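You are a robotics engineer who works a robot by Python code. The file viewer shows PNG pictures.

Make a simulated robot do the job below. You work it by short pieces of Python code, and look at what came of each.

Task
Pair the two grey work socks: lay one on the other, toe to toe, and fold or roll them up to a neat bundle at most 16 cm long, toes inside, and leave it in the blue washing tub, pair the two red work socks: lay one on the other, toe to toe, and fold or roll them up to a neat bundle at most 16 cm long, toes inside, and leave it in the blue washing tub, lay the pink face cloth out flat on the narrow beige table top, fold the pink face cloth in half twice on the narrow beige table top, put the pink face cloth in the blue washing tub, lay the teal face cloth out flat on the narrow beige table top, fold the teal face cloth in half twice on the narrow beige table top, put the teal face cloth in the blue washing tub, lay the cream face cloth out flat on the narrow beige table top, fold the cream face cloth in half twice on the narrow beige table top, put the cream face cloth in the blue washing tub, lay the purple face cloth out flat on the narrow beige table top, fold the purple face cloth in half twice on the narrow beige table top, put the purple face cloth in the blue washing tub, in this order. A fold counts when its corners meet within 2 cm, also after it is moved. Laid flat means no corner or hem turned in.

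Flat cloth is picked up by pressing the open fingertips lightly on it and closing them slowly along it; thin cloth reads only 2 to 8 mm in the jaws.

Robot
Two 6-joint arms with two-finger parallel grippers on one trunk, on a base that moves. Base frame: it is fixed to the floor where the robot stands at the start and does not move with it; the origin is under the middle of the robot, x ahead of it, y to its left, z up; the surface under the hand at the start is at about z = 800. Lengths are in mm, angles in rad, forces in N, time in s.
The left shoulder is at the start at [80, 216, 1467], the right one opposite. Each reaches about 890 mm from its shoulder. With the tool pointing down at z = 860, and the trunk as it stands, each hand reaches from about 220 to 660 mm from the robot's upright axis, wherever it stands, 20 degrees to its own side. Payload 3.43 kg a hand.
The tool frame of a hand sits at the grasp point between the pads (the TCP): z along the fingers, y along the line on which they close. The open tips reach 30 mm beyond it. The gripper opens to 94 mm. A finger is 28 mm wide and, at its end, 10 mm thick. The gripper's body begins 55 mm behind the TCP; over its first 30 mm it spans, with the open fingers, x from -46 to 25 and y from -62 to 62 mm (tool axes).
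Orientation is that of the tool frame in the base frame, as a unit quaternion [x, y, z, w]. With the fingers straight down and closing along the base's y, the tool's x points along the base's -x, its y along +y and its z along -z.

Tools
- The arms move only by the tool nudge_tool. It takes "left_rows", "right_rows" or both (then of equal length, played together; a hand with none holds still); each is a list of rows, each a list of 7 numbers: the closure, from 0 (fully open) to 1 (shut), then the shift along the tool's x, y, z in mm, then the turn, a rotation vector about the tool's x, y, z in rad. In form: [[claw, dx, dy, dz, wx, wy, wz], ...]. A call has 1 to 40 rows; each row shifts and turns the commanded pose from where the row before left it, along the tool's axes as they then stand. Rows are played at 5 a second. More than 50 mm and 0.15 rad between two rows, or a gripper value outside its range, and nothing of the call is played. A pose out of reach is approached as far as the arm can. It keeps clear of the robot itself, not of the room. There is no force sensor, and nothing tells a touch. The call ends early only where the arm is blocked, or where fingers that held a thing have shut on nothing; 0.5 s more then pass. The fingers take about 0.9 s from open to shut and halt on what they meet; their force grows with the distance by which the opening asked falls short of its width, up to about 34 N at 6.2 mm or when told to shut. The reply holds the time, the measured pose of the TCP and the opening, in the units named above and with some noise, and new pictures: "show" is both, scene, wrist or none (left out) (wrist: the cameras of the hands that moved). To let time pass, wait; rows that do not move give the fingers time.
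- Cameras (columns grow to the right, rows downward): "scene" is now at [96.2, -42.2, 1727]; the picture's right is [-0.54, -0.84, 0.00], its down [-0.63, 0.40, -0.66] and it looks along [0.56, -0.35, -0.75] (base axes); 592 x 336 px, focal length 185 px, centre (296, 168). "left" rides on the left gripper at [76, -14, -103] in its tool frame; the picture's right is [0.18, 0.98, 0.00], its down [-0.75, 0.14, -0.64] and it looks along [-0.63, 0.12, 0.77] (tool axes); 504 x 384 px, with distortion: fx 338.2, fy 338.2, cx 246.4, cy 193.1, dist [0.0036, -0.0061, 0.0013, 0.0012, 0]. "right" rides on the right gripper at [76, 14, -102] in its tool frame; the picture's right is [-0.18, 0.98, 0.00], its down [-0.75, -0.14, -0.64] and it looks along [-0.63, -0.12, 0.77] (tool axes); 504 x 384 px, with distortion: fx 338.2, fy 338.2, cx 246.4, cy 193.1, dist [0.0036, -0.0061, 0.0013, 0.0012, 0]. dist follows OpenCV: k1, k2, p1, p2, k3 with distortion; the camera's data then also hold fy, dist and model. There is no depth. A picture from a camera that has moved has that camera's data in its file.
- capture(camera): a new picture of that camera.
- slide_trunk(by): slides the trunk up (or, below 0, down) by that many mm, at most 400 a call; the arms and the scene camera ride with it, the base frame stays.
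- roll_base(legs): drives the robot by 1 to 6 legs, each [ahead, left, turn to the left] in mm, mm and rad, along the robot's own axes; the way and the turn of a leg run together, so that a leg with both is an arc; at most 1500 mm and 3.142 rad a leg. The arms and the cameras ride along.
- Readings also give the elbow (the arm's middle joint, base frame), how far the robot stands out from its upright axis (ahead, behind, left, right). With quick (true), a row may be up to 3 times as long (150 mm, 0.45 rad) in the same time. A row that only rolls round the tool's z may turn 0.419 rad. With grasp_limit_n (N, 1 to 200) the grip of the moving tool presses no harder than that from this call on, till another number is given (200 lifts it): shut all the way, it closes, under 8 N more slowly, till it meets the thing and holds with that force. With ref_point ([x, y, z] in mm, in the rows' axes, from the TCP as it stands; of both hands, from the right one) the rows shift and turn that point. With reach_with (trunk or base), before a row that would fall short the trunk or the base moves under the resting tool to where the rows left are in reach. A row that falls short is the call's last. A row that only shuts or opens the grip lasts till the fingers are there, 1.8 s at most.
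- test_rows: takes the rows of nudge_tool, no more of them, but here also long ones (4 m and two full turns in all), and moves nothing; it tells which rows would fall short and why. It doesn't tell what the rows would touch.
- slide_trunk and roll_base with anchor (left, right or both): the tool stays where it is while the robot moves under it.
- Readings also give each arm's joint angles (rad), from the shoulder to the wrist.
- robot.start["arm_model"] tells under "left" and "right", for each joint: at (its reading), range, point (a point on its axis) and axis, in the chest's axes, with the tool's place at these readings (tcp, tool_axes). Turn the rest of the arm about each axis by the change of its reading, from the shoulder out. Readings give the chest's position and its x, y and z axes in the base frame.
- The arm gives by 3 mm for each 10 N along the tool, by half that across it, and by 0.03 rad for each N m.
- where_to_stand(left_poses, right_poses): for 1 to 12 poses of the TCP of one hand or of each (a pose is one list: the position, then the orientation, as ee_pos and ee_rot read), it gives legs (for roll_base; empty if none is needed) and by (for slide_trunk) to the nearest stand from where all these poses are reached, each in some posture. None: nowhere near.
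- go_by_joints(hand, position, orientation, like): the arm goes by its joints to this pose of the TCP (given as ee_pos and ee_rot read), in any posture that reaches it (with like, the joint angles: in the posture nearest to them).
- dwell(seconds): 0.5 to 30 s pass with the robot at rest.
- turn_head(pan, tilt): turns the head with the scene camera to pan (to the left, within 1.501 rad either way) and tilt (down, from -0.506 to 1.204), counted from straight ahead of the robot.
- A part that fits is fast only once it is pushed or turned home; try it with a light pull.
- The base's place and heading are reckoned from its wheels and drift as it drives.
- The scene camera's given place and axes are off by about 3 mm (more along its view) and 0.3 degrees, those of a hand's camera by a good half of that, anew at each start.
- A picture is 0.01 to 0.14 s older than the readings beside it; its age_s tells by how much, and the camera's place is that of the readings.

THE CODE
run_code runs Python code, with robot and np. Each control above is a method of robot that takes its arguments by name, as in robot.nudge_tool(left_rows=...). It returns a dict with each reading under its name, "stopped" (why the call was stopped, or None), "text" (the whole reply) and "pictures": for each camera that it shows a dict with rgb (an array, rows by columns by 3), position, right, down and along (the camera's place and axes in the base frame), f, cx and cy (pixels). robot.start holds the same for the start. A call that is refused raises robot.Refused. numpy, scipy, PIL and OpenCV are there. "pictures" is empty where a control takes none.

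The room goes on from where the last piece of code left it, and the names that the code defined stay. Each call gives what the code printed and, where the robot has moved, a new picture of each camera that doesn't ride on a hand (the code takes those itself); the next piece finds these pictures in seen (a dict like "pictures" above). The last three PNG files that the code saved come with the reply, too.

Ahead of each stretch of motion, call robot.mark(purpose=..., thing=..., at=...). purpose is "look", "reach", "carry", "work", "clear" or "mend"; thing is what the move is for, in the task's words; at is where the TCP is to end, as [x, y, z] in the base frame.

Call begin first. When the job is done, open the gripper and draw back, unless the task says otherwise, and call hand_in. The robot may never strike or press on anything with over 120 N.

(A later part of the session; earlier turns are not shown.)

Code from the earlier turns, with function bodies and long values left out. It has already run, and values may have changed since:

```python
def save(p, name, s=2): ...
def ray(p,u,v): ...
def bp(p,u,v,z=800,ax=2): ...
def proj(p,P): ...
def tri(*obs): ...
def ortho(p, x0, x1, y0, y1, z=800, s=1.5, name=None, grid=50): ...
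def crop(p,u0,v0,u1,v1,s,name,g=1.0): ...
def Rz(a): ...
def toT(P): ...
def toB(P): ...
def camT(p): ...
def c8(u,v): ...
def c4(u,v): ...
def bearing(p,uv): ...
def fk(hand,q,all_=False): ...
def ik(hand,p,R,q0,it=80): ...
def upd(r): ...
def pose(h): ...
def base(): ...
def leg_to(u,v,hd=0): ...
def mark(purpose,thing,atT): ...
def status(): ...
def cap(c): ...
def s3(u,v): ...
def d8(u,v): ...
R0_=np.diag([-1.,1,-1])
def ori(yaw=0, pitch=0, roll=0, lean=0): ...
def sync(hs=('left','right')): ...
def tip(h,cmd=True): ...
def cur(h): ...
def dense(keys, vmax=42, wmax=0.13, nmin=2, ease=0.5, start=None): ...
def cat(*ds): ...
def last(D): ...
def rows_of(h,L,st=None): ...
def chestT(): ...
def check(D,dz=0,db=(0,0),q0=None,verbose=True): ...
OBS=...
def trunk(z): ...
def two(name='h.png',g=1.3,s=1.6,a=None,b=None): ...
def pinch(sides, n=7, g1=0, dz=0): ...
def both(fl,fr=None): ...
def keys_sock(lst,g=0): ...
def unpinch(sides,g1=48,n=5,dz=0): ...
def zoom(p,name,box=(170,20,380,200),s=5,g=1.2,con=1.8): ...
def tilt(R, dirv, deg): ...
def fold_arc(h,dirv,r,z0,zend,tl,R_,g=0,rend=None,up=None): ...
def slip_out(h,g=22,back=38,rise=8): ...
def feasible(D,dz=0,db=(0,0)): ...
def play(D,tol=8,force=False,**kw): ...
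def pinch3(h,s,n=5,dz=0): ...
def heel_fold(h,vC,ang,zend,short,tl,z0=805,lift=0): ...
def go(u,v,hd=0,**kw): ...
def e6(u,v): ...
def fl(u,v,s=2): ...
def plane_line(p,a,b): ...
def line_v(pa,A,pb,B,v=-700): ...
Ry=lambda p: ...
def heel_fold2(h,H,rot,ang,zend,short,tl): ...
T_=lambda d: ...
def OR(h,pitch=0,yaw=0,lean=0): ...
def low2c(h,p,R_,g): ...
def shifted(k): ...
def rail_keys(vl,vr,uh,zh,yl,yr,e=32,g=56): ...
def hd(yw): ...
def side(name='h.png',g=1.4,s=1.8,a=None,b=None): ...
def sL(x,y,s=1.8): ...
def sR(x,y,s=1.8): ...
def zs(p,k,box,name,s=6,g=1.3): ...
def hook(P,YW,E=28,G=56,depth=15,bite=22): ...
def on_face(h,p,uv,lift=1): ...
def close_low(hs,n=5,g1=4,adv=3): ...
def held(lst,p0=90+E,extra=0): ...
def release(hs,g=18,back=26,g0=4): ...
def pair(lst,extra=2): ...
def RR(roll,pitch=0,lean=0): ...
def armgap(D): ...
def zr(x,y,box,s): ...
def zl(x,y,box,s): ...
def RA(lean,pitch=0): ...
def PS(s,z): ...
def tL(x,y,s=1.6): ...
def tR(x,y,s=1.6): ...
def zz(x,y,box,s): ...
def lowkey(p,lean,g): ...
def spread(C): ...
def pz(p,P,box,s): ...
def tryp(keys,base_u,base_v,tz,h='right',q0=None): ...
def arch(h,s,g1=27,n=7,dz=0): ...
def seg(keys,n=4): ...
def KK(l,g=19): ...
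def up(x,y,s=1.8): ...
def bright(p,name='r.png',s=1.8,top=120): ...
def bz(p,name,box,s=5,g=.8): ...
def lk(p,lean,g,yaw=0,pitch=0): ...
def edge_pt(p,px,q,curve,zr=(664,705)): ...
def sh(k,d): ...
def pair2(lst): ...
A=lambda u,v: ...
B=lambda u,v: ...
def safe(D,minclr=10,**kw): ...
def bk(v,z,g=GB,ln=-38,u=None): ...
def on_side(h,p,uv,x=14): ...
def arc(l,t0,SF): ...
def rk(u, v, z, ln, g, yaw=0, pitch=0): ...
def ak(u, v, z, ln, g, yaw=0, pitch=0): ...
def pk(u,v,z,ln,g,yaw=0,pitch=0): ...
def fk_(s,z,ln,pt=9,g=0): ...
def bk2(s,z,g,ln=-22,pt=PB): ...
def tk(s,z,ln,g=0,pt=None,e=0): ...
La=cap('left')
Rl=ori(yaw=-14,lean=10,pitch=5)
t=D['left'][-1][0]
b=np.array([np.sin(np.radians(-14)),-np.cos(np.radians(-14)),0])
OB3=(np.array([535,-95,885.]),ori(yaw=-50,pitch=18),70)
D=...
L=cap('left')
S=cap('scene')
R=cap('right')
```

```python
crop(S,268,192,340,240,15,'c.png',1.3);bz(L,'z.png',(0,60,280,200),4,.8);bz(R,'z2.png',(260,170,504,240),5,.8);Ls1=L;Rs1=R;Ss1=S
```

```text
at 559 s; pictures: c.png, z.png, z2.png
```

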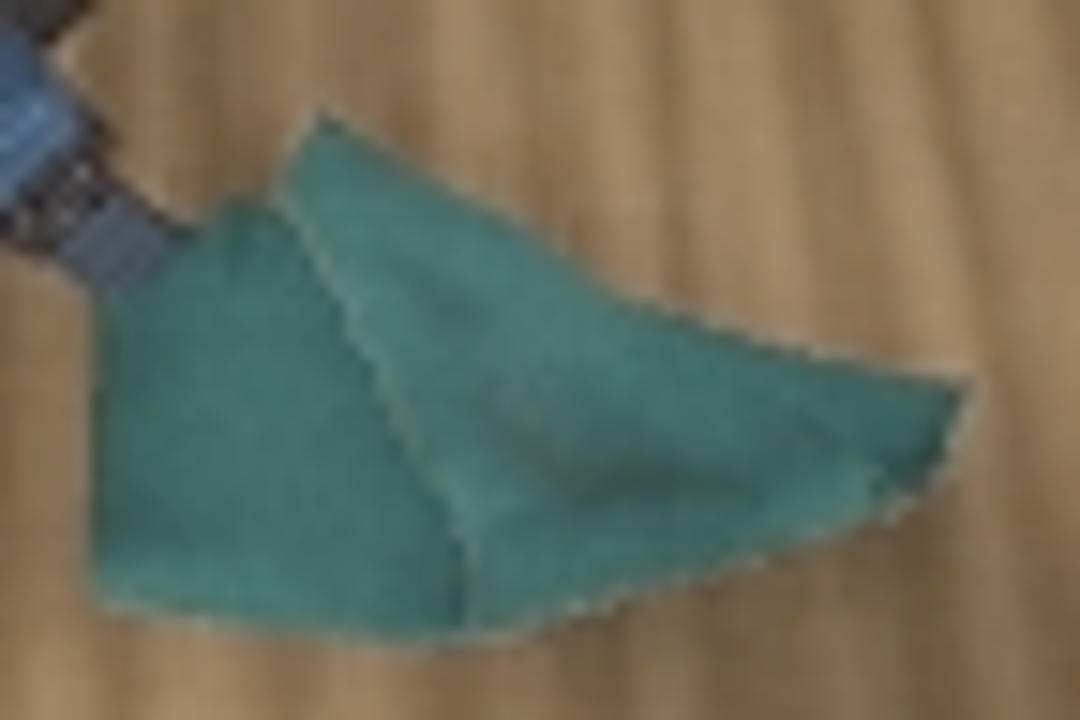

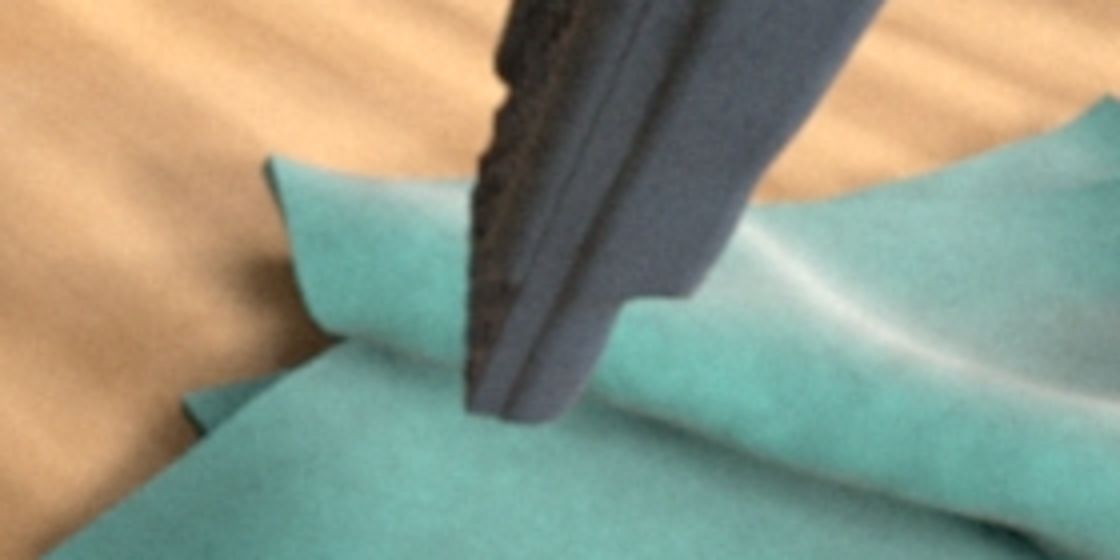

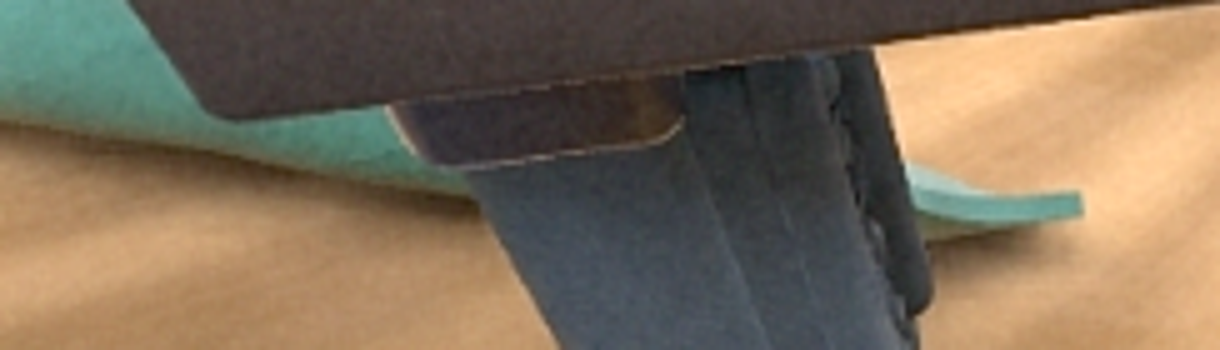

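```python
print(OBS)
status()
```

```text
[('post', (426, -552, 0), (458, -519, 1198)), ('post2', (765, -557, 0), (800, -523, 1193)), ('topshelf', (428, -2000, 1120), (800, -525, 1157)), ('table', (278, -510, 770), (915, -53, 800)), ('wall', (920, -2000, 0), (999, 900, 2500)), ('rail lo', (803, -505, 1202), (821, 70, 1218)), ('rail up', (803, -505, 1412), (821, 70, 1428)), ('tubF', (452, -826, 650), (458, -562, 782)), ('tubB', (762, -826, 650), (768, -562, 782)), ('tubL', (452, -568, 650), (768, -562, 782)), ('tubR', (452, -828, 650), (768, -822, 782)), ('tubfloor', (428, -2000, 630), (800, -525, 655)), ('knob', (410, 105, 1340), (460, 155, 1395)), ('lever', (450, 125, 1190), (565, 200, 1350)), ('drilltab', (390, 150, 700), (640, 400, 896)), ('vise', (315, 218, 850), (570, 400, 982)), ('chuck', (485, 225, 950), (565, 310, 1160)), ('drillhead', (420, 190, 1135), (900, 400, 1450)), ('bench', (340, -45, 0), (915, 540, 716))]
t 558.7 base [  31. -205.] -0.003 chest z 1390.5
left [528.7 -88.2 913.3] z [ 0.2  -0.24 -0.95] y [0.77 0.64 0.  ] gap 71.3 q [-0.126, 0.084, 0.0, 1.843, 0.213, -1.686, -0.696] elb [ 179.    0. 1033.]
right [ 353.7 -450.6  858.7] z [ 0.53  0.   -0.85] y [-0.43  0.87 -0.26] gap 59.0 q [0.211, -0.62, 0.0, 2.176, 0.134, -1.014, -0.775] elb [ -65. -383. 1074.]
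at 559 s; pictures: none, as the robot has not moved
```

```python
S=cap('scene');L=cap('left');R=cap('right')
ortho(S,330,680,-450,0,z=806,s=2.4,name='o.png')
two('h.png')
crop(S,200,150,400,300,6,'s.png')
```

```text
at 559 s; pictures: o.png, h.png, s.png
```

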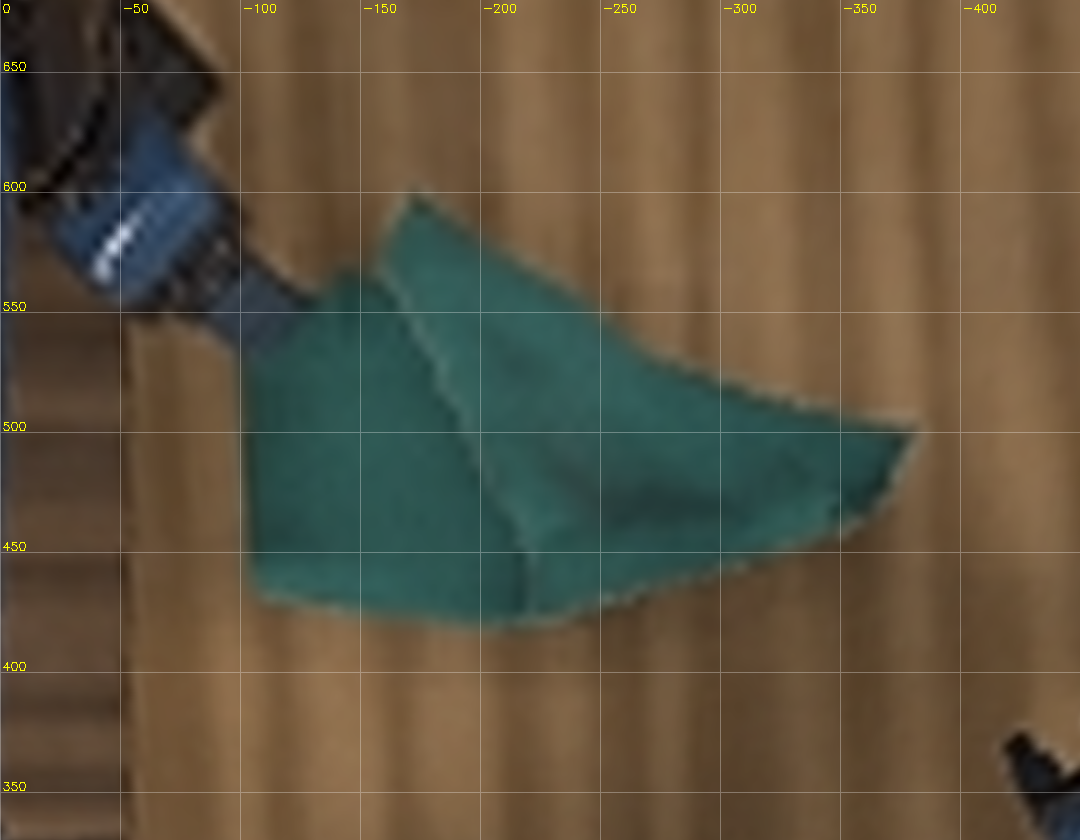

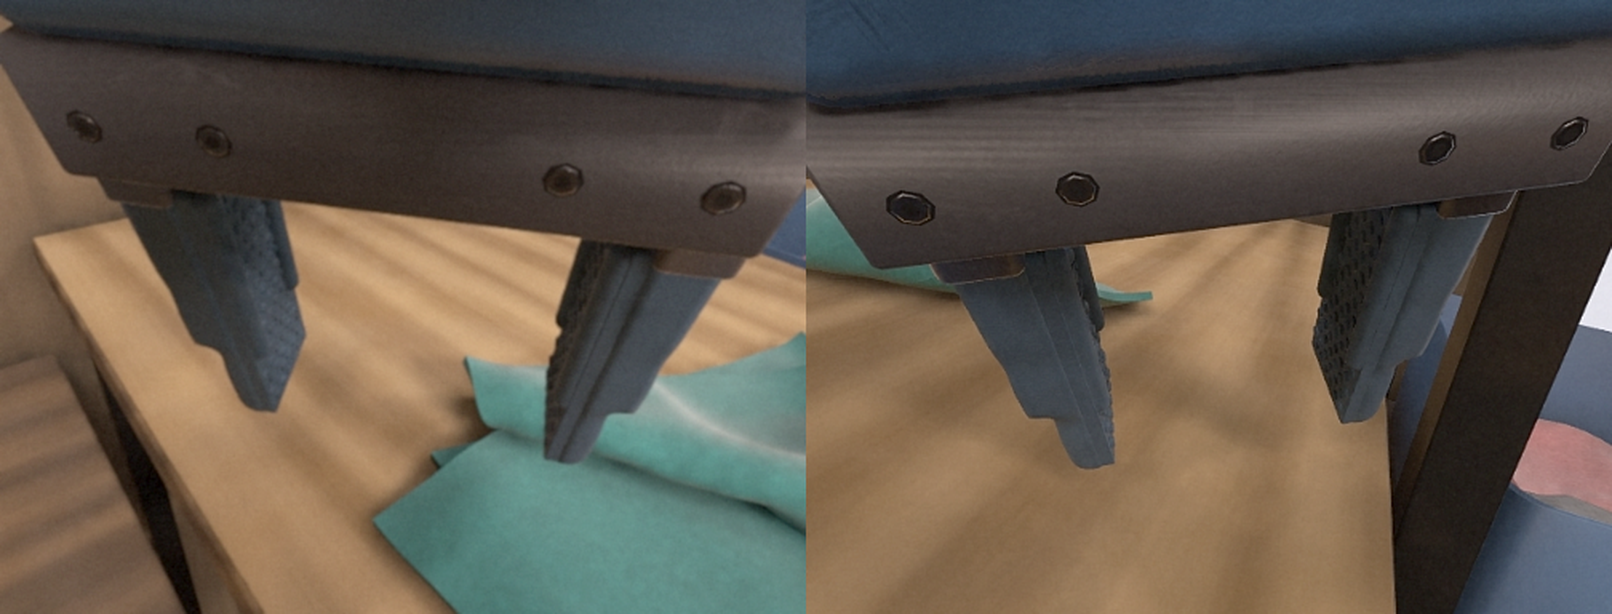

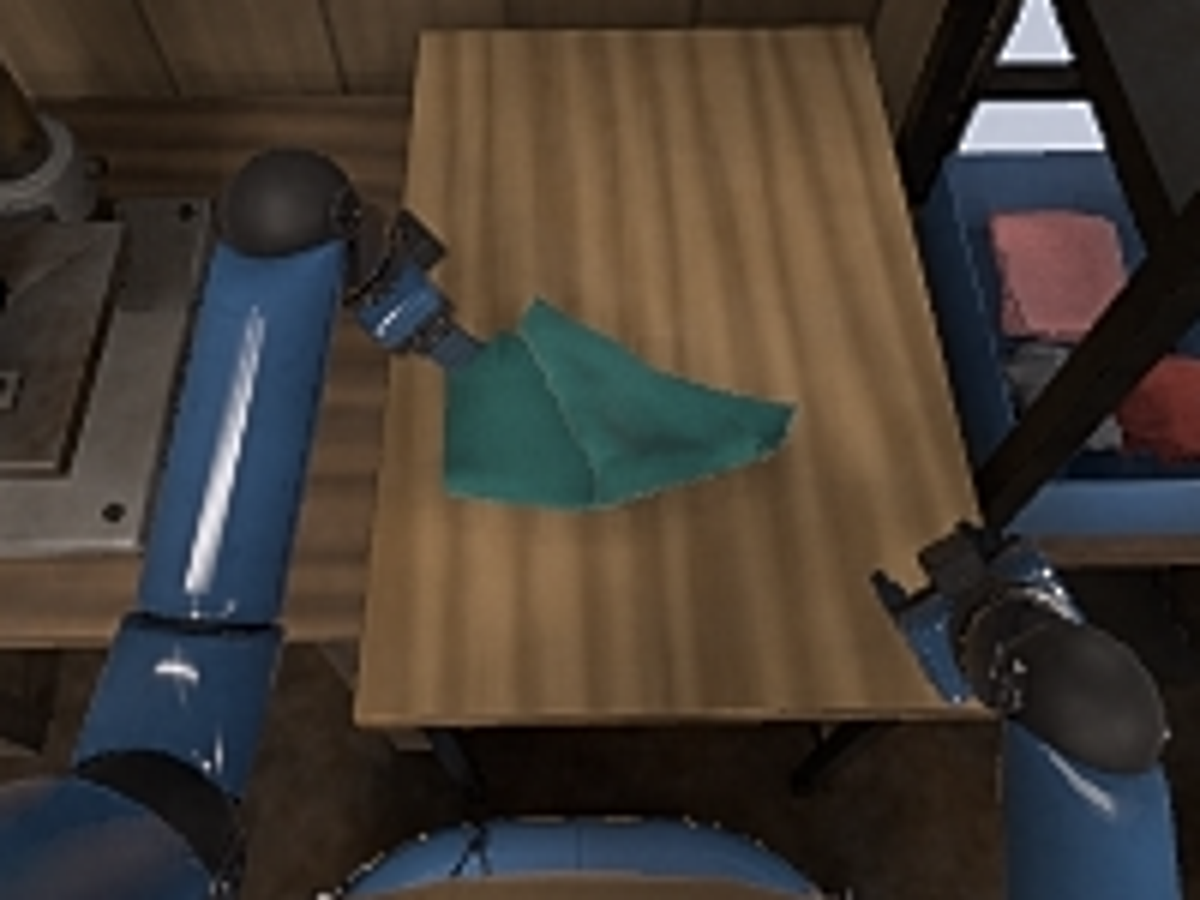

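```python
def sc(x,y,o=(268,192),s=15): return (o[0]+(x+.5)/s-.5,o[1]+(y+.5)/s-.5)
print('L2',tri((Ss1,*sc(322,108)),(Ls1,*zz(270,157,(0,60,280,200),4))))
print('L1',tri((Ss1,*sc(972,378)),(Rs1,*zz(1082,195,(260,170,504,240),5))))
crop(S,268,192,340,240,15,'s.png',1.3)
bz(L,'l.png',(0,40,300,200),5)
bz(R,'r.png',(260,160,504,270),6)
print(OR('left',0,0).round(2),OR('right',0,0).round(2),R0_)
```

```text
L2 (array([ 584.52323873, -173.90278539,  833.67144523]), [array([0.1, 0.2]), array([1.2, 1.1])])
L1 (array([ 500.62723621, -380.20011066,  810.28920494]), [array([-0.2,  0.1]), array([-1.1,  0.3])])
[[-0.  1.  0.]
 [ 1.  0.  0.]
 [ 0.  0. -1.]] [[-0. -1.  0.]
 [-1.  0.  0.]
 [ 0.  0. -1.]] [[-1.  0.  0.]
 [ 0.  1.  0.]
 [ 0.  0. -1.]]
at 559 s; pictures: s.png, l.png, r.png
```

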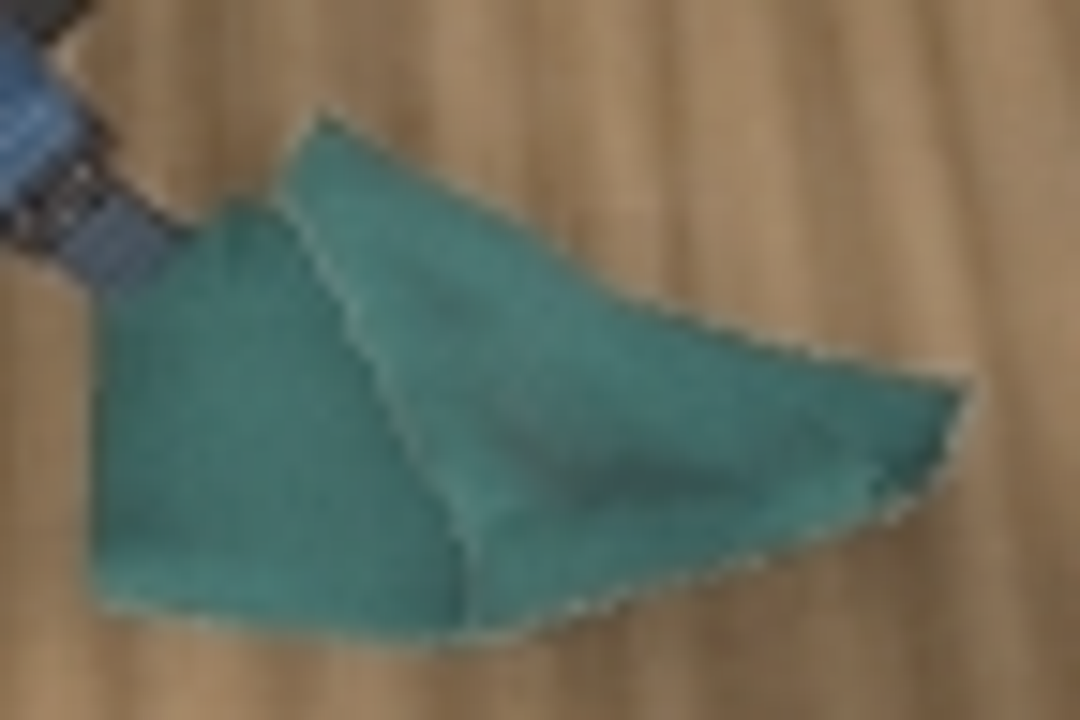

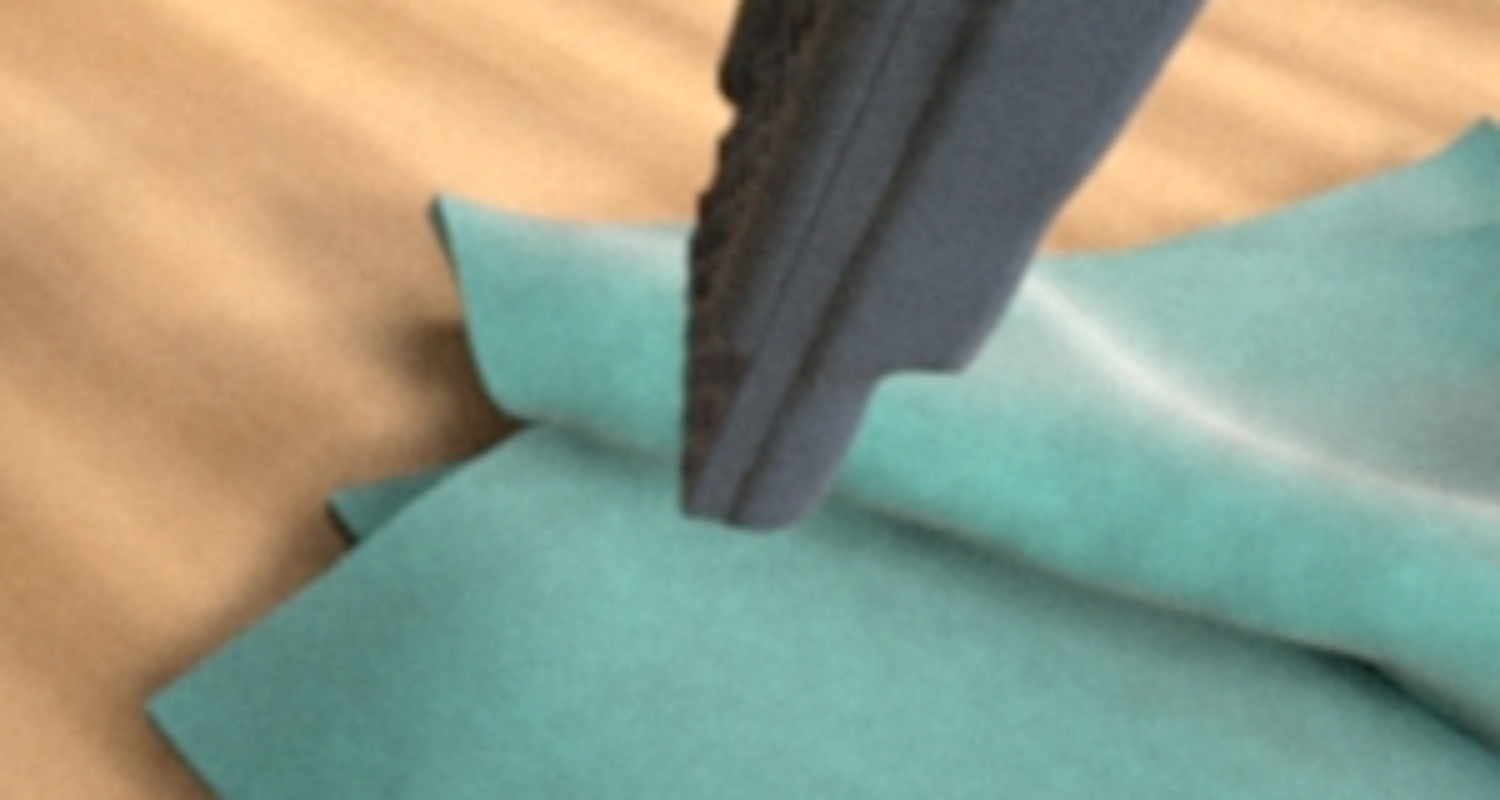

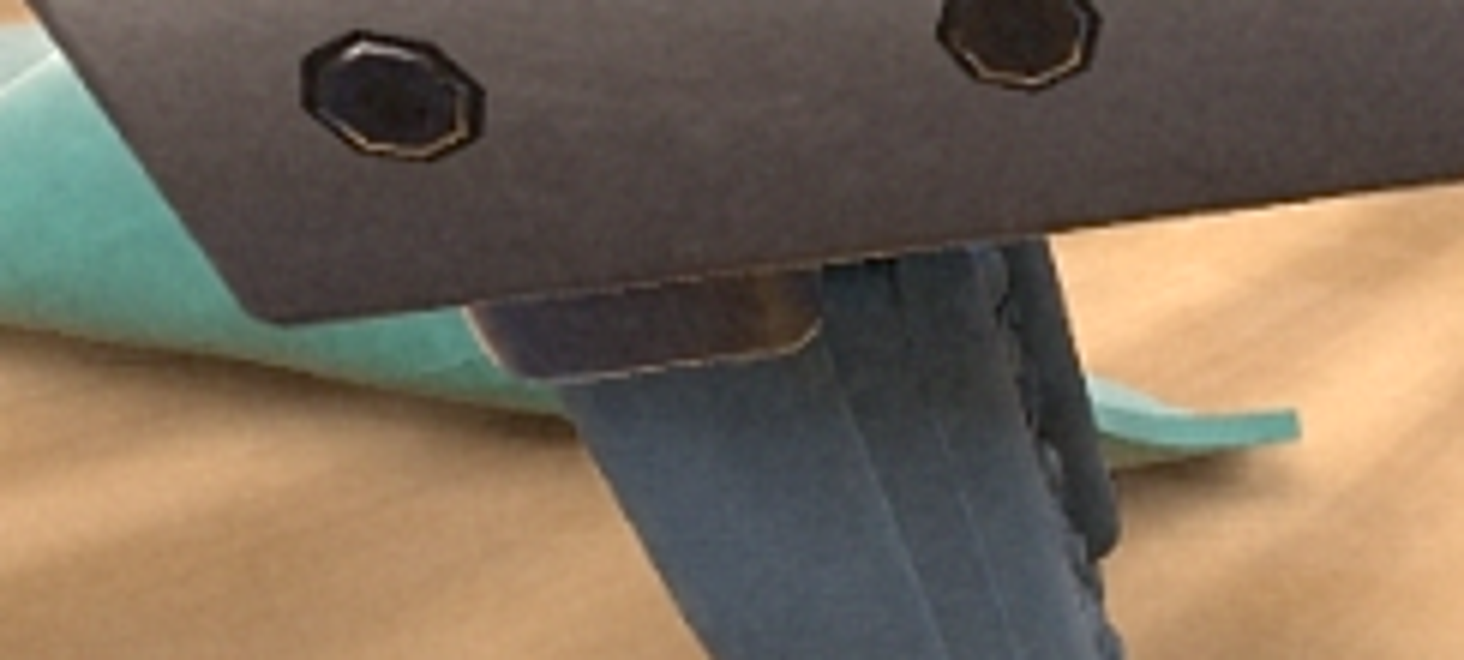

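```python
L1=np.array([500.6,-380.2,810.3]);L2=np.array([584.5,-173.9,833.7])
YR=-27;sR_=np.array([-np.cos(np.radians(YR)),-np.sin(np.radians(YR)),0]);eR=np.array([-np.sin(np.radians(YR)),np.cos(np.radians(YR)),0])
def r1(e,z,g,ln=20,s=10,pt=0): p=L1+sR_*s+eR*e;return rk(p[0],p[1],z,ln,g,YR,pt)
YL=-30;nL=hd(YL);e1L=np.array([np.sin(np.radians(YL)),-np.cos(np.radians(YL)),0])
def l2(n,z,g,s=14,pt=0): p=L2+e1L*s+nL*n;return (np.array([p[0],p[1],z]),OR('left',pt,YL),g)
K={'left':[(np.array([560,-145,880.]),ori(yaw=-90,pitch=8),55),l2(-8,852,44)],'right':[(np.array([440,-415,838.]),ori(yaw=-10,pitch=15,lean=10,roll=10),50),r1(-16,809,40)]}
D=dense(K);check(D)
print([ (j['range']) for j in robot.start['arm_model']['left']['joints']] if 'joints' in robot.start['arm_model']['left'] else robot.start['arm_model']['left'])
K2={'left':[l2(-8,820,44)],'right':[r1(18,803.5,30)]};D2=dense(K2,start=last(D));check(cat(D,D2));print(armgap(cat(D,D2)))
```

```text
left 11 rows; ik err max 0.0 @ 1 clear (135, 'table', 20) @ 10 dq 0.1 
  qmin [-0.39  0.11  0.    1.33 -0.   -1.82 -1.7 ] qmax [-0.14  0.41  0.    1.81  0.21 -1.71 -0.75]
right 11 rows; ik err max 0.0 @ 1 clear (25, 'post', 21) @ 5 dq 0.14 
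  qmin [ 0.06 -0.59  0.    1.74  0.09 -1.58 -0.69] qmax [ 0.18 -0.03  0.    2.18  0.32 -1.07  0.43]
{'at': [-0.52046, 0.39602, 0.0, 1.47253, -0.00017, -1.86907, 0.52185], 'range': [[-1.8675, 1.8675], [-1.15192, 2.16421], [0.0, 0.0], [0.03491, 2.56563], [-2.86234, 2.86234], [-2.00713, 2.00713], [-3.00197, 3.00197]], 'point': [[79.7, 215.8, 102.1], [79.7, 215.8, 0.2], [116.1, 194.9, -100.1], [230.7, 129.2, -319.9], [324.4, 75.5, -325.4], [503.5, -27.2, -262.0], [503.5, -27.1, -332.0]], 'axis': [[-0.0002, 0.0001, 1.0], [-0.4973, -0.8676, 0.0], [0.0, 0.0, 0.0], [-0.4973, -0.8676, 0.0], [-0.8293, 0.4754, -0.2936], [-0.4973, -0.8676, -0.0001], [0.0002, -0.0002, 1.0]], 'slides': [False, False, False, False, False, False, False], 'tcp': [503.5, -27.1, -467.0], 'tool_axes': [[-1.0, -0.0014, 0.0002], [-0.0014, 1.0, 0.0002], [-0.0002, 0.0002, -1.0]]}
left 13 rows; ik err max 0.0 @ 1 clear (103, 'table', 20) @ 12 dq 0.1 
  qmin [-0.39  0.11  0.    1.23 -0.   -1.82 -1.7 ] qmax [-0.14  0.41  0.    1.81  0.21 -1.63 -0.75]
right 13 rows; ik err max 0.0 @ 1 clear (25, 'post', 21) @ 5 dq 0.14 
  qmin [-0.01 -0.59  0.    1.68  0.09 -1.58 -0.69] qmax [ 0.18  0.01  0.    2.18  0.32 -1.07  0.49]
(97, 12)
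at 559 s; pictures: none, as the robot has not moved
```

```python
mark('mend','teal face cloth',K['left'][-1][0])
safe(D)
S=cap('scene');L=cap('left');R=cap('right')
two('h.png')
bz(L,'l.png',(110,20,390,220),5);bz(R,'r.png',(110,20,390,220),5)
status()
```

```text
left 11 rows; ik err max 0.0 @ 1 clear (135, 'table', 20) @ 10 dq 0.1 
  qmin [-0.39  0.11  0.    1.33 -0.   -1.82 -1.7 ] qmax [-0.14  0.41  0.    1.81  0.21 -1.71 -0.75]
right 11 rows; ik err max 0.0 @ 1 clear (25, 'post', 21) @ 5 dq 0.14 
  qmin [ 0.06 -0.59  0.    1.74  0.09 -1.58 -0.69] qmax [ 0.18 -0.03  0.    2.18  0.32 -1.07  0.43]
armgap (128, 10)
left tip [ 570.2 -181.9  852.4] err [-0.3  0.2  0.4] 0.004 gap 45.0 t 561.5
right tip [ 492.9 -373.2  814.9] err [-0.   0.  -0.9] 0.003 gap 41.0 t 561.5
t 561.5 base [  31. -205.] -0.003 chest z 1390.5
left [ 570.2 -181.8  882.4] z [-0. -0. -1.] y [ 0.86 -0.5  -0.  ] gap 45.0 q [-0.393, 0.403, 0.0, 1.332, 0.002, -1.735, -1.702] elb [ 275.  -58. 1072.]
right [ 488.3 -382.3  843.1] z [ 0.16  0.3  -0.94] y [0.43 0.84 0.34] gap 41.0 q [0.063, -0.03, 0.0, 1.744, 0.318, -1.573, 0.431] elb [ 137. -423. 1027.]
at 562 s; pictures: scene, h.png, l.png, r.png
```

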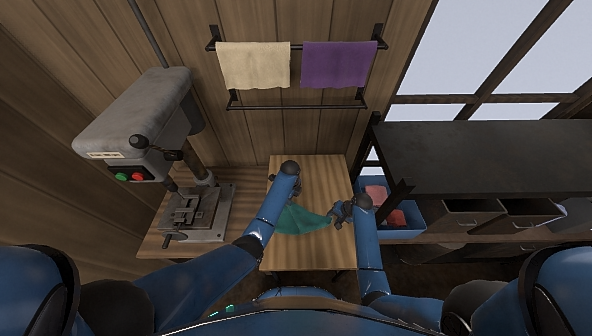

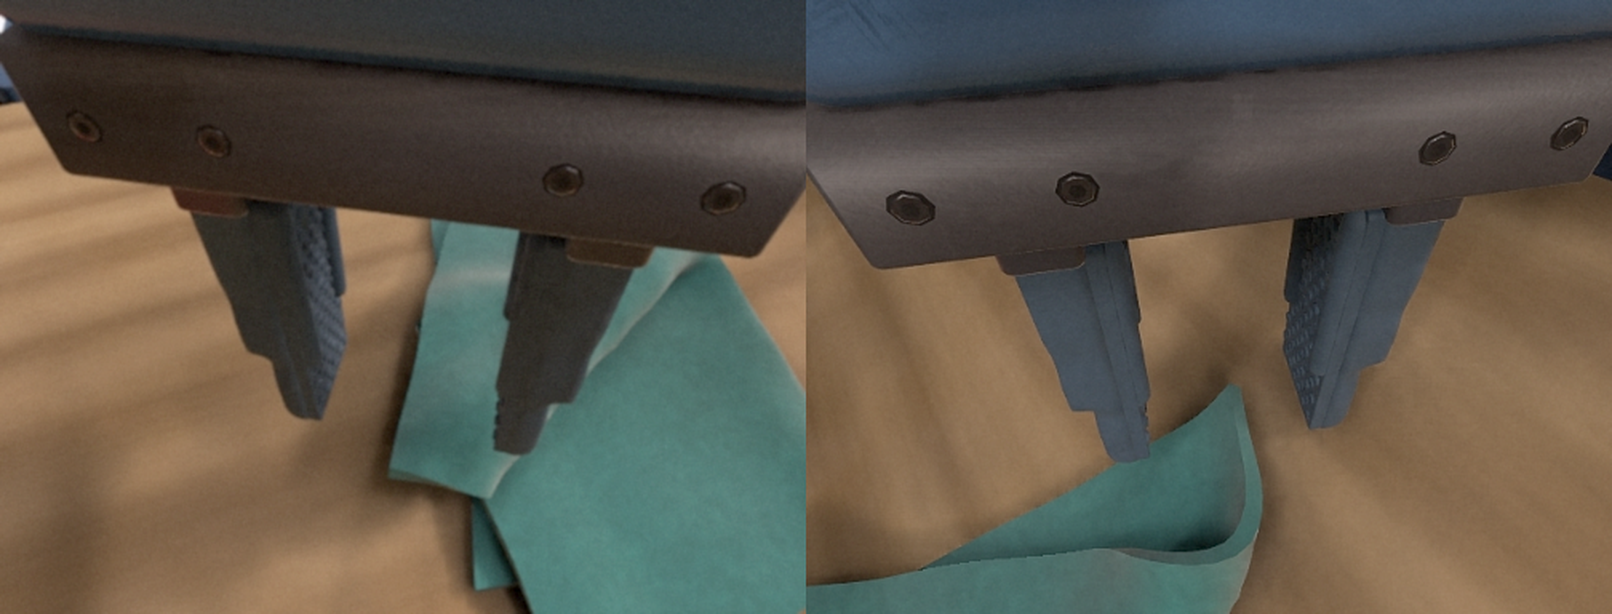

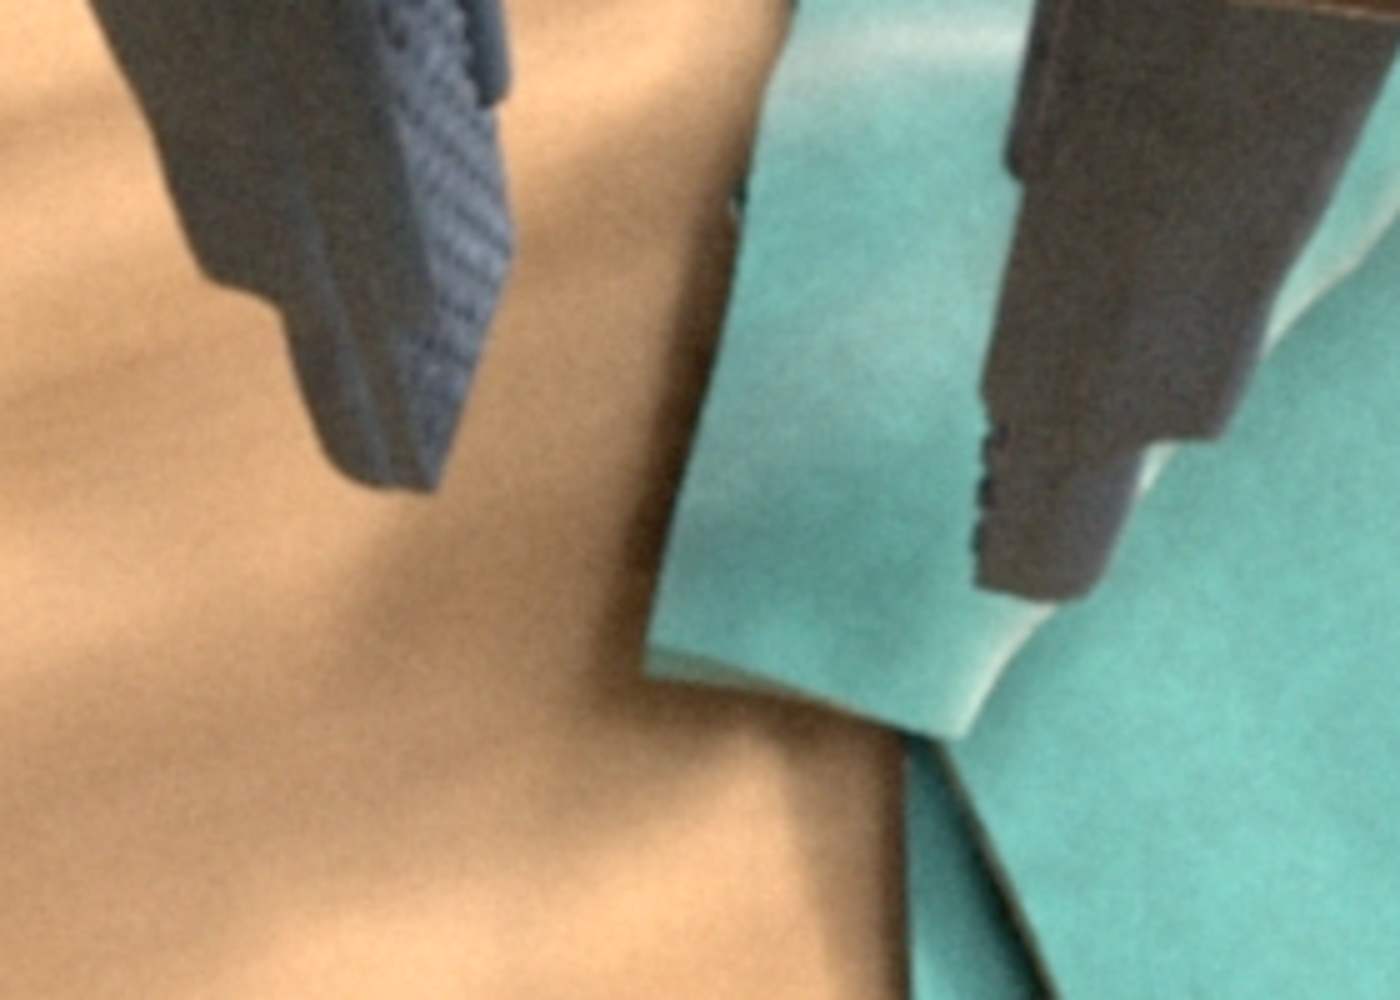

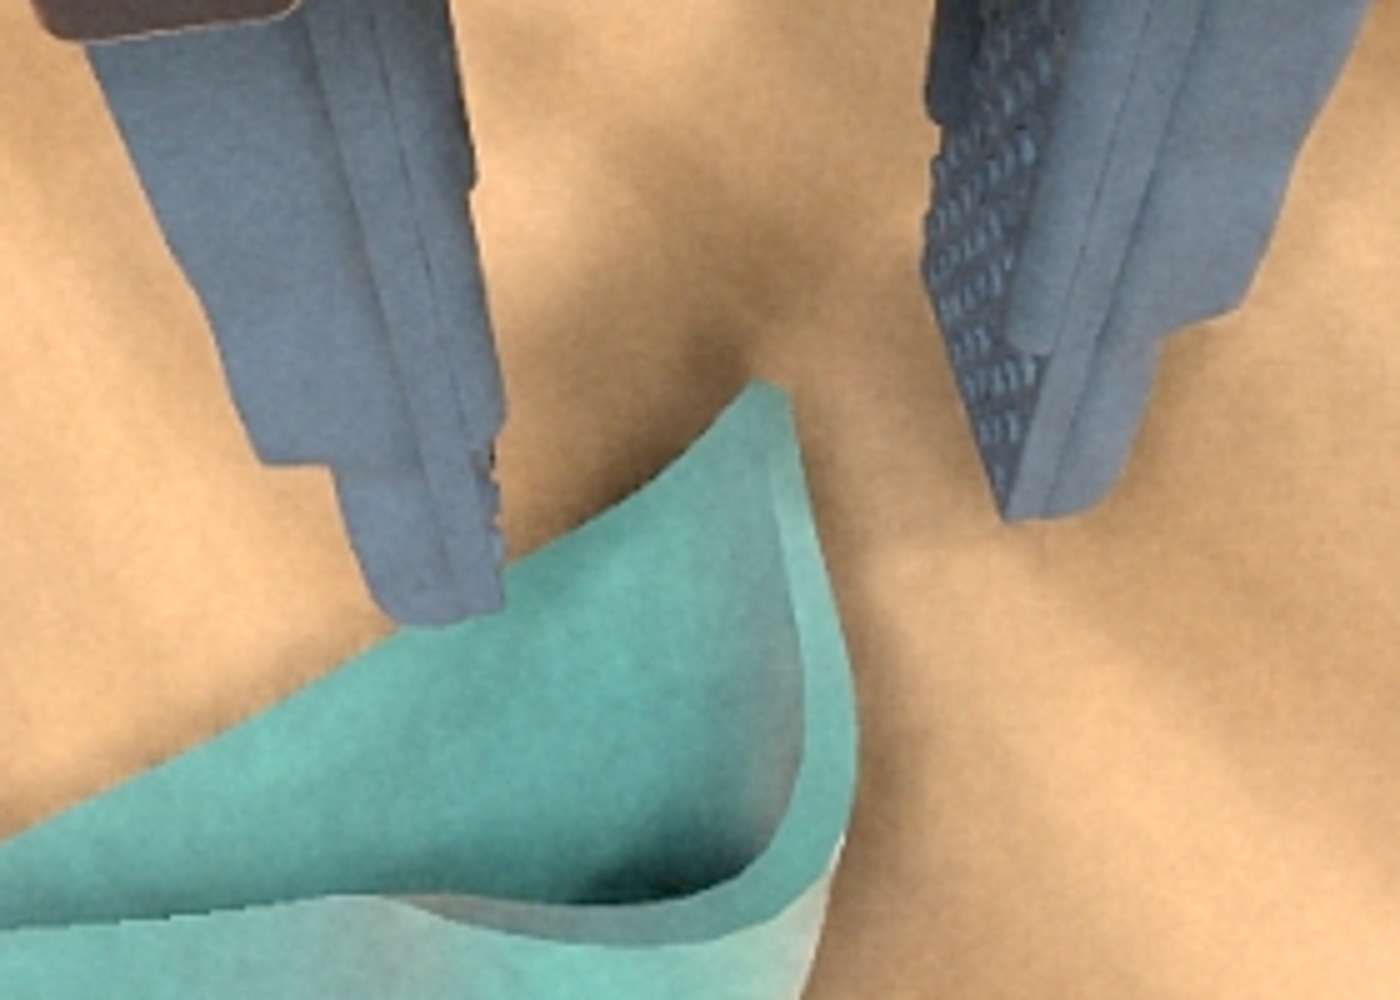

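```python
B=(110,20,390,220)
print('L2',tri((Ls1,*zz(270,157,(0,60,280,200),4)),(L,*zz(648,660,B,5))))
print('L1',tri((Rs1,*zz(1082,195,(260,170,504,240),5)),(R,*zz(772,388,B,5))))
print('L1 pz',pz(R,L1,B,5),'L2 pz',pz(L,L2,B,5))
# side edge of L1: intersect rays with the epipolar curve of the earlier right view
Bs=(260,160,504,270)
for px in [(790,470),(812,580),(830,700),(822,800),(770,885),(690,920),(500,910)]:
    print(px,[(z,bp(R,*zz(*px,B,5),z).round(0)[:2].tolist(),pz(Rs1,bp(R,*zz(*px,B,5),z),Bs,6).tolist()) for z in(804,808,812,818)])
for px in [(960,738),(690,480),(745,200)]:
    print(px,[(z,bp(L,*zz(*px,B,5),z).round(0)[:2].tolist(),pz(Ls1,bp(L,*zz(*px,B,5),z),(0,40,300,200),5).tolist()) for z in(812,818,824,830)])
```

```text
L2 (array([ 580.81308602, -170.00576904,  836.35282807]), [array([ 1. , -0.4]), array([-0.4,  1.7])])
L1 (array([ 494.38491793, -380.46639743,  811.5262887 ]), [array([ 1.3, -0.3]), array([-0.6,  2.3])])
L1 pz [737. 345.] L2 pz [600. 638.]
(790, 470) [(804, [490.0, -376.0], [1244.0, 465.0]), (808, [488.0, -376.0], [1239.0, 442.0]), (812, [486.0, -375.0], [1234.0, 419.0]), (818, [482.0, -375.0], [1226.0, 384.0])]
(812, 580) [(804, [481.0, -371.0], [1179.0, 474.0]), (808, [479.0, -370.0], [1175.0, 451.0]), (812, [477.0, -370.0], [1171.0, 427.0]), (818, [474.0, -370.0], [1165.0, 390.0])]
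(830, 700) [(804, [471.0, -365.0], [1109.0, 482.0]), (808, [470.0, -365.0], [1106.0, 458.0]), (812, [468.0, -365.0], [1104.0, 434.0]), (818, [465.0, -365.0], [1100.0, 396.0])]
(822, 800) [(804, [466.0, -359.0], [1048.0, 483.0]), (808, [464.0, -359.0], [1047.0, 459.0]), (812, [463.0, -359.0], [1045.0, 434.0]), (818, [460.0, -360.0], [1043.0, 396.0])]
(770, 885) [(804, [464.0, -351.0], [990.0, 473.0]), (808, [462.0, -352.0], [989.0, 449.0]), (812, [461.0, -352.0], [989.0, 424.0]), (818, [458.0, -353.0], [988.0, 386.0])]
(690, 920) [(804, [466.0, -345.0], [955.0, 455.0]), (808, [465.0, -345.0], [955.0, 431.0]), (812, [463.0, -346.0], [955.0, 407.0]), (818, [461.0, -347.0], [956.0, 370.0])]
(500, 910) [(804, [479.0, -332.0], [925.0, 409.0]), (808, [477.0, -333.0], [926.0, 387.0]), (812, [475.0, -334.0], [927.0, 365.0]), (818, [472.0, -336.0], [928.0, 331.0])]
(960, 738) [(812, [551.0, -160.0], [515.0, 465.0]), (818, [553.0, -159.0], [504.0, 434.0]), (824, [554.0, -157.0], [492.0, 401.0]), (830, [556.0, -155.0], [480.0, 368.0])]
(690, 480) [(812, [568.0, -198.0], [598.0, 297.0]), (818, [569.0, -195.0], [587.0, 273.0]), (824, [570.0, -192.0], [575.0, 247.0]), (830, [571.0, -189.0], [563.0, 221.0])]
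(745, 200) [(812, [548.0, -234.0], [834.0, 276.0]), (818, [549.0, -229.0], [818.0, 252.0]), (824, [551.0, -225.0], [802.0, 228.0]), (830, [553.0, -221.0], [786.0, 202.0])]
at 562 s; pictures: none, as the robot has not moved
```

```python
def fl(n,z,g,pt=-13,s=12):
    R_=OR('left',pt,YL);p=L2+e1L*s+nL*n;return (np.array([p[0],p[1],z])-R_[:,1]*g/2,R_,g)
KL_=[fl(10,832,42,-8),fl(7,815,40),fl(-2,813.5,32),fl(-10,815.5,22),fl(-17,819,12),fl(-21,822,4),fl(-21,822,0)]
KR_=[r1(-15,806,38,26,16),r1(-11,804.3,36,30,18),r1(-3,804.2,30,30,18),r1(5,804.2,22,30,18),r1(12,804.2,12,30,18),r1(15,804.4,4,30,18),r1(15,804.4,0,30,18)]
D0=dense({'left':KL_[:2],'right':KR_[:2]},vmax=20)
D=cat(D0,{'left':KL_[2:]+KL_[-1:],'right':KR_[2:]+KR_[-1:]})
check(D);print(armgap(D))
```

```text
left 9 rows; ik err max 0.0 @ 4 clear (84, 'table', 30) @ 3 dq 0.16 
  qmin [-0.4   0.46  0.    0.91 -0.03 -1.76 -1.7 ] qmax [-0.4   0.58  0.    1.2  -0.01 -1.72 -1.69]
right 9 rows; ik err max 0.0 @ 4 clear (-1, 'post', 17) @ 2 dq 0.06 
  qmin [ 0.1  -0.08  0.    1.7   0.38 -1.54  0.32] qmax [ 0.15 -0.05  0.    1.75  0.5  -1.45  0.39]
(133, 5)
at 562 s; pictures: none, as the robot has not moved
```

```python
L1=np.array([494.4,-380.5,811.5])
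def setR(y):
    global YR,sR_,eR
    YR=y;sR_=np.array([-np.cos(np.radians(YR)),-np.sin(np.radians(YR)),0]);eR=np.array([-np.sin(np.radians(YR)),np.cos(np.radians(YR)),0])
for y,ln,pt in[(-31,22,0),(-31,25,0),(-38,25,0),(-38,28,0),(-42,28,0),(-45,30,0),(-31,25,8),(-35,26,5)]:
    setR(y);print(y,ln,pt,end=' ');check({'right':[r1(-9,804,32,ln,12,pt)]})
for pt in(-20,-25,-30): check({'left':[fl(7,815,40,pt)]})
```

```text
-31 22 0 right 1 rows; ik err max 0.0 @ 0 clear (27, 'post', 17) @ 0 dq 0 
  qmin [ 0.07 -0.07  0.    1.76  0.34 -1.51  0.48] qmax [ 0.07 -0.07  0.    1.76  0.34 -1.51  0.48]
-31 25 0 right 1 rows; ik err max 0.0 @ 0 clear (17, 'post', 17) @ 0 dq 0 
  qmin [ 0.1  -0.08  0.    1.76  0.39 -1.49  0.44] qmax [ 0.1  -0.08  0.    1.76  0.39 -1.49  0.44]
-38 25 0 right 1 rows; ik err max 0.0 @ 0 clear (25, 'post', 17) @ 0 dq 0 
  qmin [ 0.08 -0.11  0.    1.79  0.36 -1.44  0.58] qmax [ 0.08 -0.11  0.    1.79  0.36 -1.44  0.58]
-38 28 0 right 1 rows; ik err max 0.0 @ 0 clear (16, 'post', 17) @ 0 dq 0 
  qmin [ 0.11 -0.13  0.    1.79  0.42 -1.41  0.54] qmax [ 0.11 -0.13  0.    1.79  0.42 -1.41  0.54]
-42 28 0 right 1 rows; ik err max 0.0 @ 0 clear (22, 'post', 17) @ 0 dq 0 
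  qmin [ 0.09 -0.14  0.    1.8   0.4  -1.37  0.62] qmax [ 0.09 -0.14  0.    1.8   0.4  -1.37  0.62]
-45 30 0 right 1 rows; ik err max 0.0 @ 0 clear (23, 'post', 17) @ 0 dq 0 
  qmin [ 0.1  -0.16  0.    1.81  0.41 -1.32  0.65] qmax [ 0.1  -0.16  0.    1.81  0.41 -1.32  0.65]
-31 25 8 right 1 rows; ik err max 0.0 @ 0 clear (37, 'post', 17) @ 0 dq 0 
  qmin [ 0.05 -0.16  0.    1.83  0.32 -1.34  0.5 ] qmax [ 0.05 -0.16  0.    1.83  0.32 -1.34  0.5 ]
-35 26 5 right 1 rows; ik err max 0.0 @ 0 clear (32, 'post', 17) @ 0 dq 0 
  qmin [ 0.06 -0.15  0.    1.82  0.34 -1.36  0.54] qmax [ 0.06 -0.15  0.    1.82  0.34 -1.36  0.54]
left 1 rows; ik err max 0.0 @ 0 clear (79, 'table', 30) @ 0 dq 0 
  qmin [-0.41  0.73  0.    0.62 -0.04 -1.7  -1.68] qmax [-0.41  0.73  0.    0.62 -0.04 -1.7  -1.68]
left 1 rows; ik err max 6.4 @ 0 clear (72, 'table', 24) @ 0 dq 0 
  qmin [-0.41  1.03  0.    0.03 -0.05 -1.46 -1.67] qmax [-0.41  1.03  0.    0.03 -0.05 -1.46 -1.67]
left 1 rows; ik err max 28.4 @ 0 clear (66, 'table', 30) @ 0 dq 0 
  qmin [-0.41  0.97  0.    0.13 -0.05 -1.62 -1.67] qmax [-0.41  0.97  0.    0.13 -0.05 -1.62 -1.67]
at 562 s; pictures: none, as the robot has not moved
```

```python
setR(-38)
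KL_=[fl(10,832,42,-9),fl(7,814,38,-17),fl(-2,813,30,-17),fl(-10,815,21,-17),fl(-17,818,12,-17),fl(-21,821,4,-17),fl(-21,821,0,-17)]
KR_=[r1(-13,806,38,25,11,2),r1(-9,804.3,35,28,12,3),r1(-1,804.2,29,28,12,3),r1(7,804.2,21,28,12,3),r1(14,804.2,12,28,12,3),r1(18,804.4,4,28,12,3),r1(18,804.4,0,28,12,3)]
D0=dense({'left':KL_[:2],'right':KR_[:2]},vmax=20)
D=cat(D0,{'left':KL_[2:]+KL_[-1:],'right':KR_[2:]+KR_[-1:]})
mark('mend','teal face cloth',KR_[-1][0])
safe(D)
S=cap('scene');L=cap('left');R=cap('right')
two('h.png')
bz(L,'l.png',(110,20,390,220),5);bz(R,'r.png',(110,20,390,220),5)
```

```text
left 10 rows; ik err max 0.0 @ 8 clear (79, 'table', 30) @ 4 dq 0.22 
  qmin [-0.4   0.43  0.    0.75 -0.04 -1.77 -1.7 ] qmax [-0.39  0.67  0.    1.28 -0.   -1.71 -1.69]
right 10 rows; ik err max 0.0 @ 5 clear (26, 'post', 17) @ 3 dq 0.09 
  qmin [ 0.05 -0.15  0.    1.77  0.32 -1.52  0.5 ] qmax [ 0.08 -0.06  0.    1.82  0.38 -1.32  0.59]
armgap (126, 7)
left tip [ 559.2 -173.6  821.3] err [-1.1  0.2  0.3] 0.002 gap 0.4 t 563.6
right tip [ 497.3 -358.   806.2] err [1.2 0.8 1.7] 0.006 gap 2.5 t 563.6
at 564 s; pictures: scene, h.png, l.png, r.png
```

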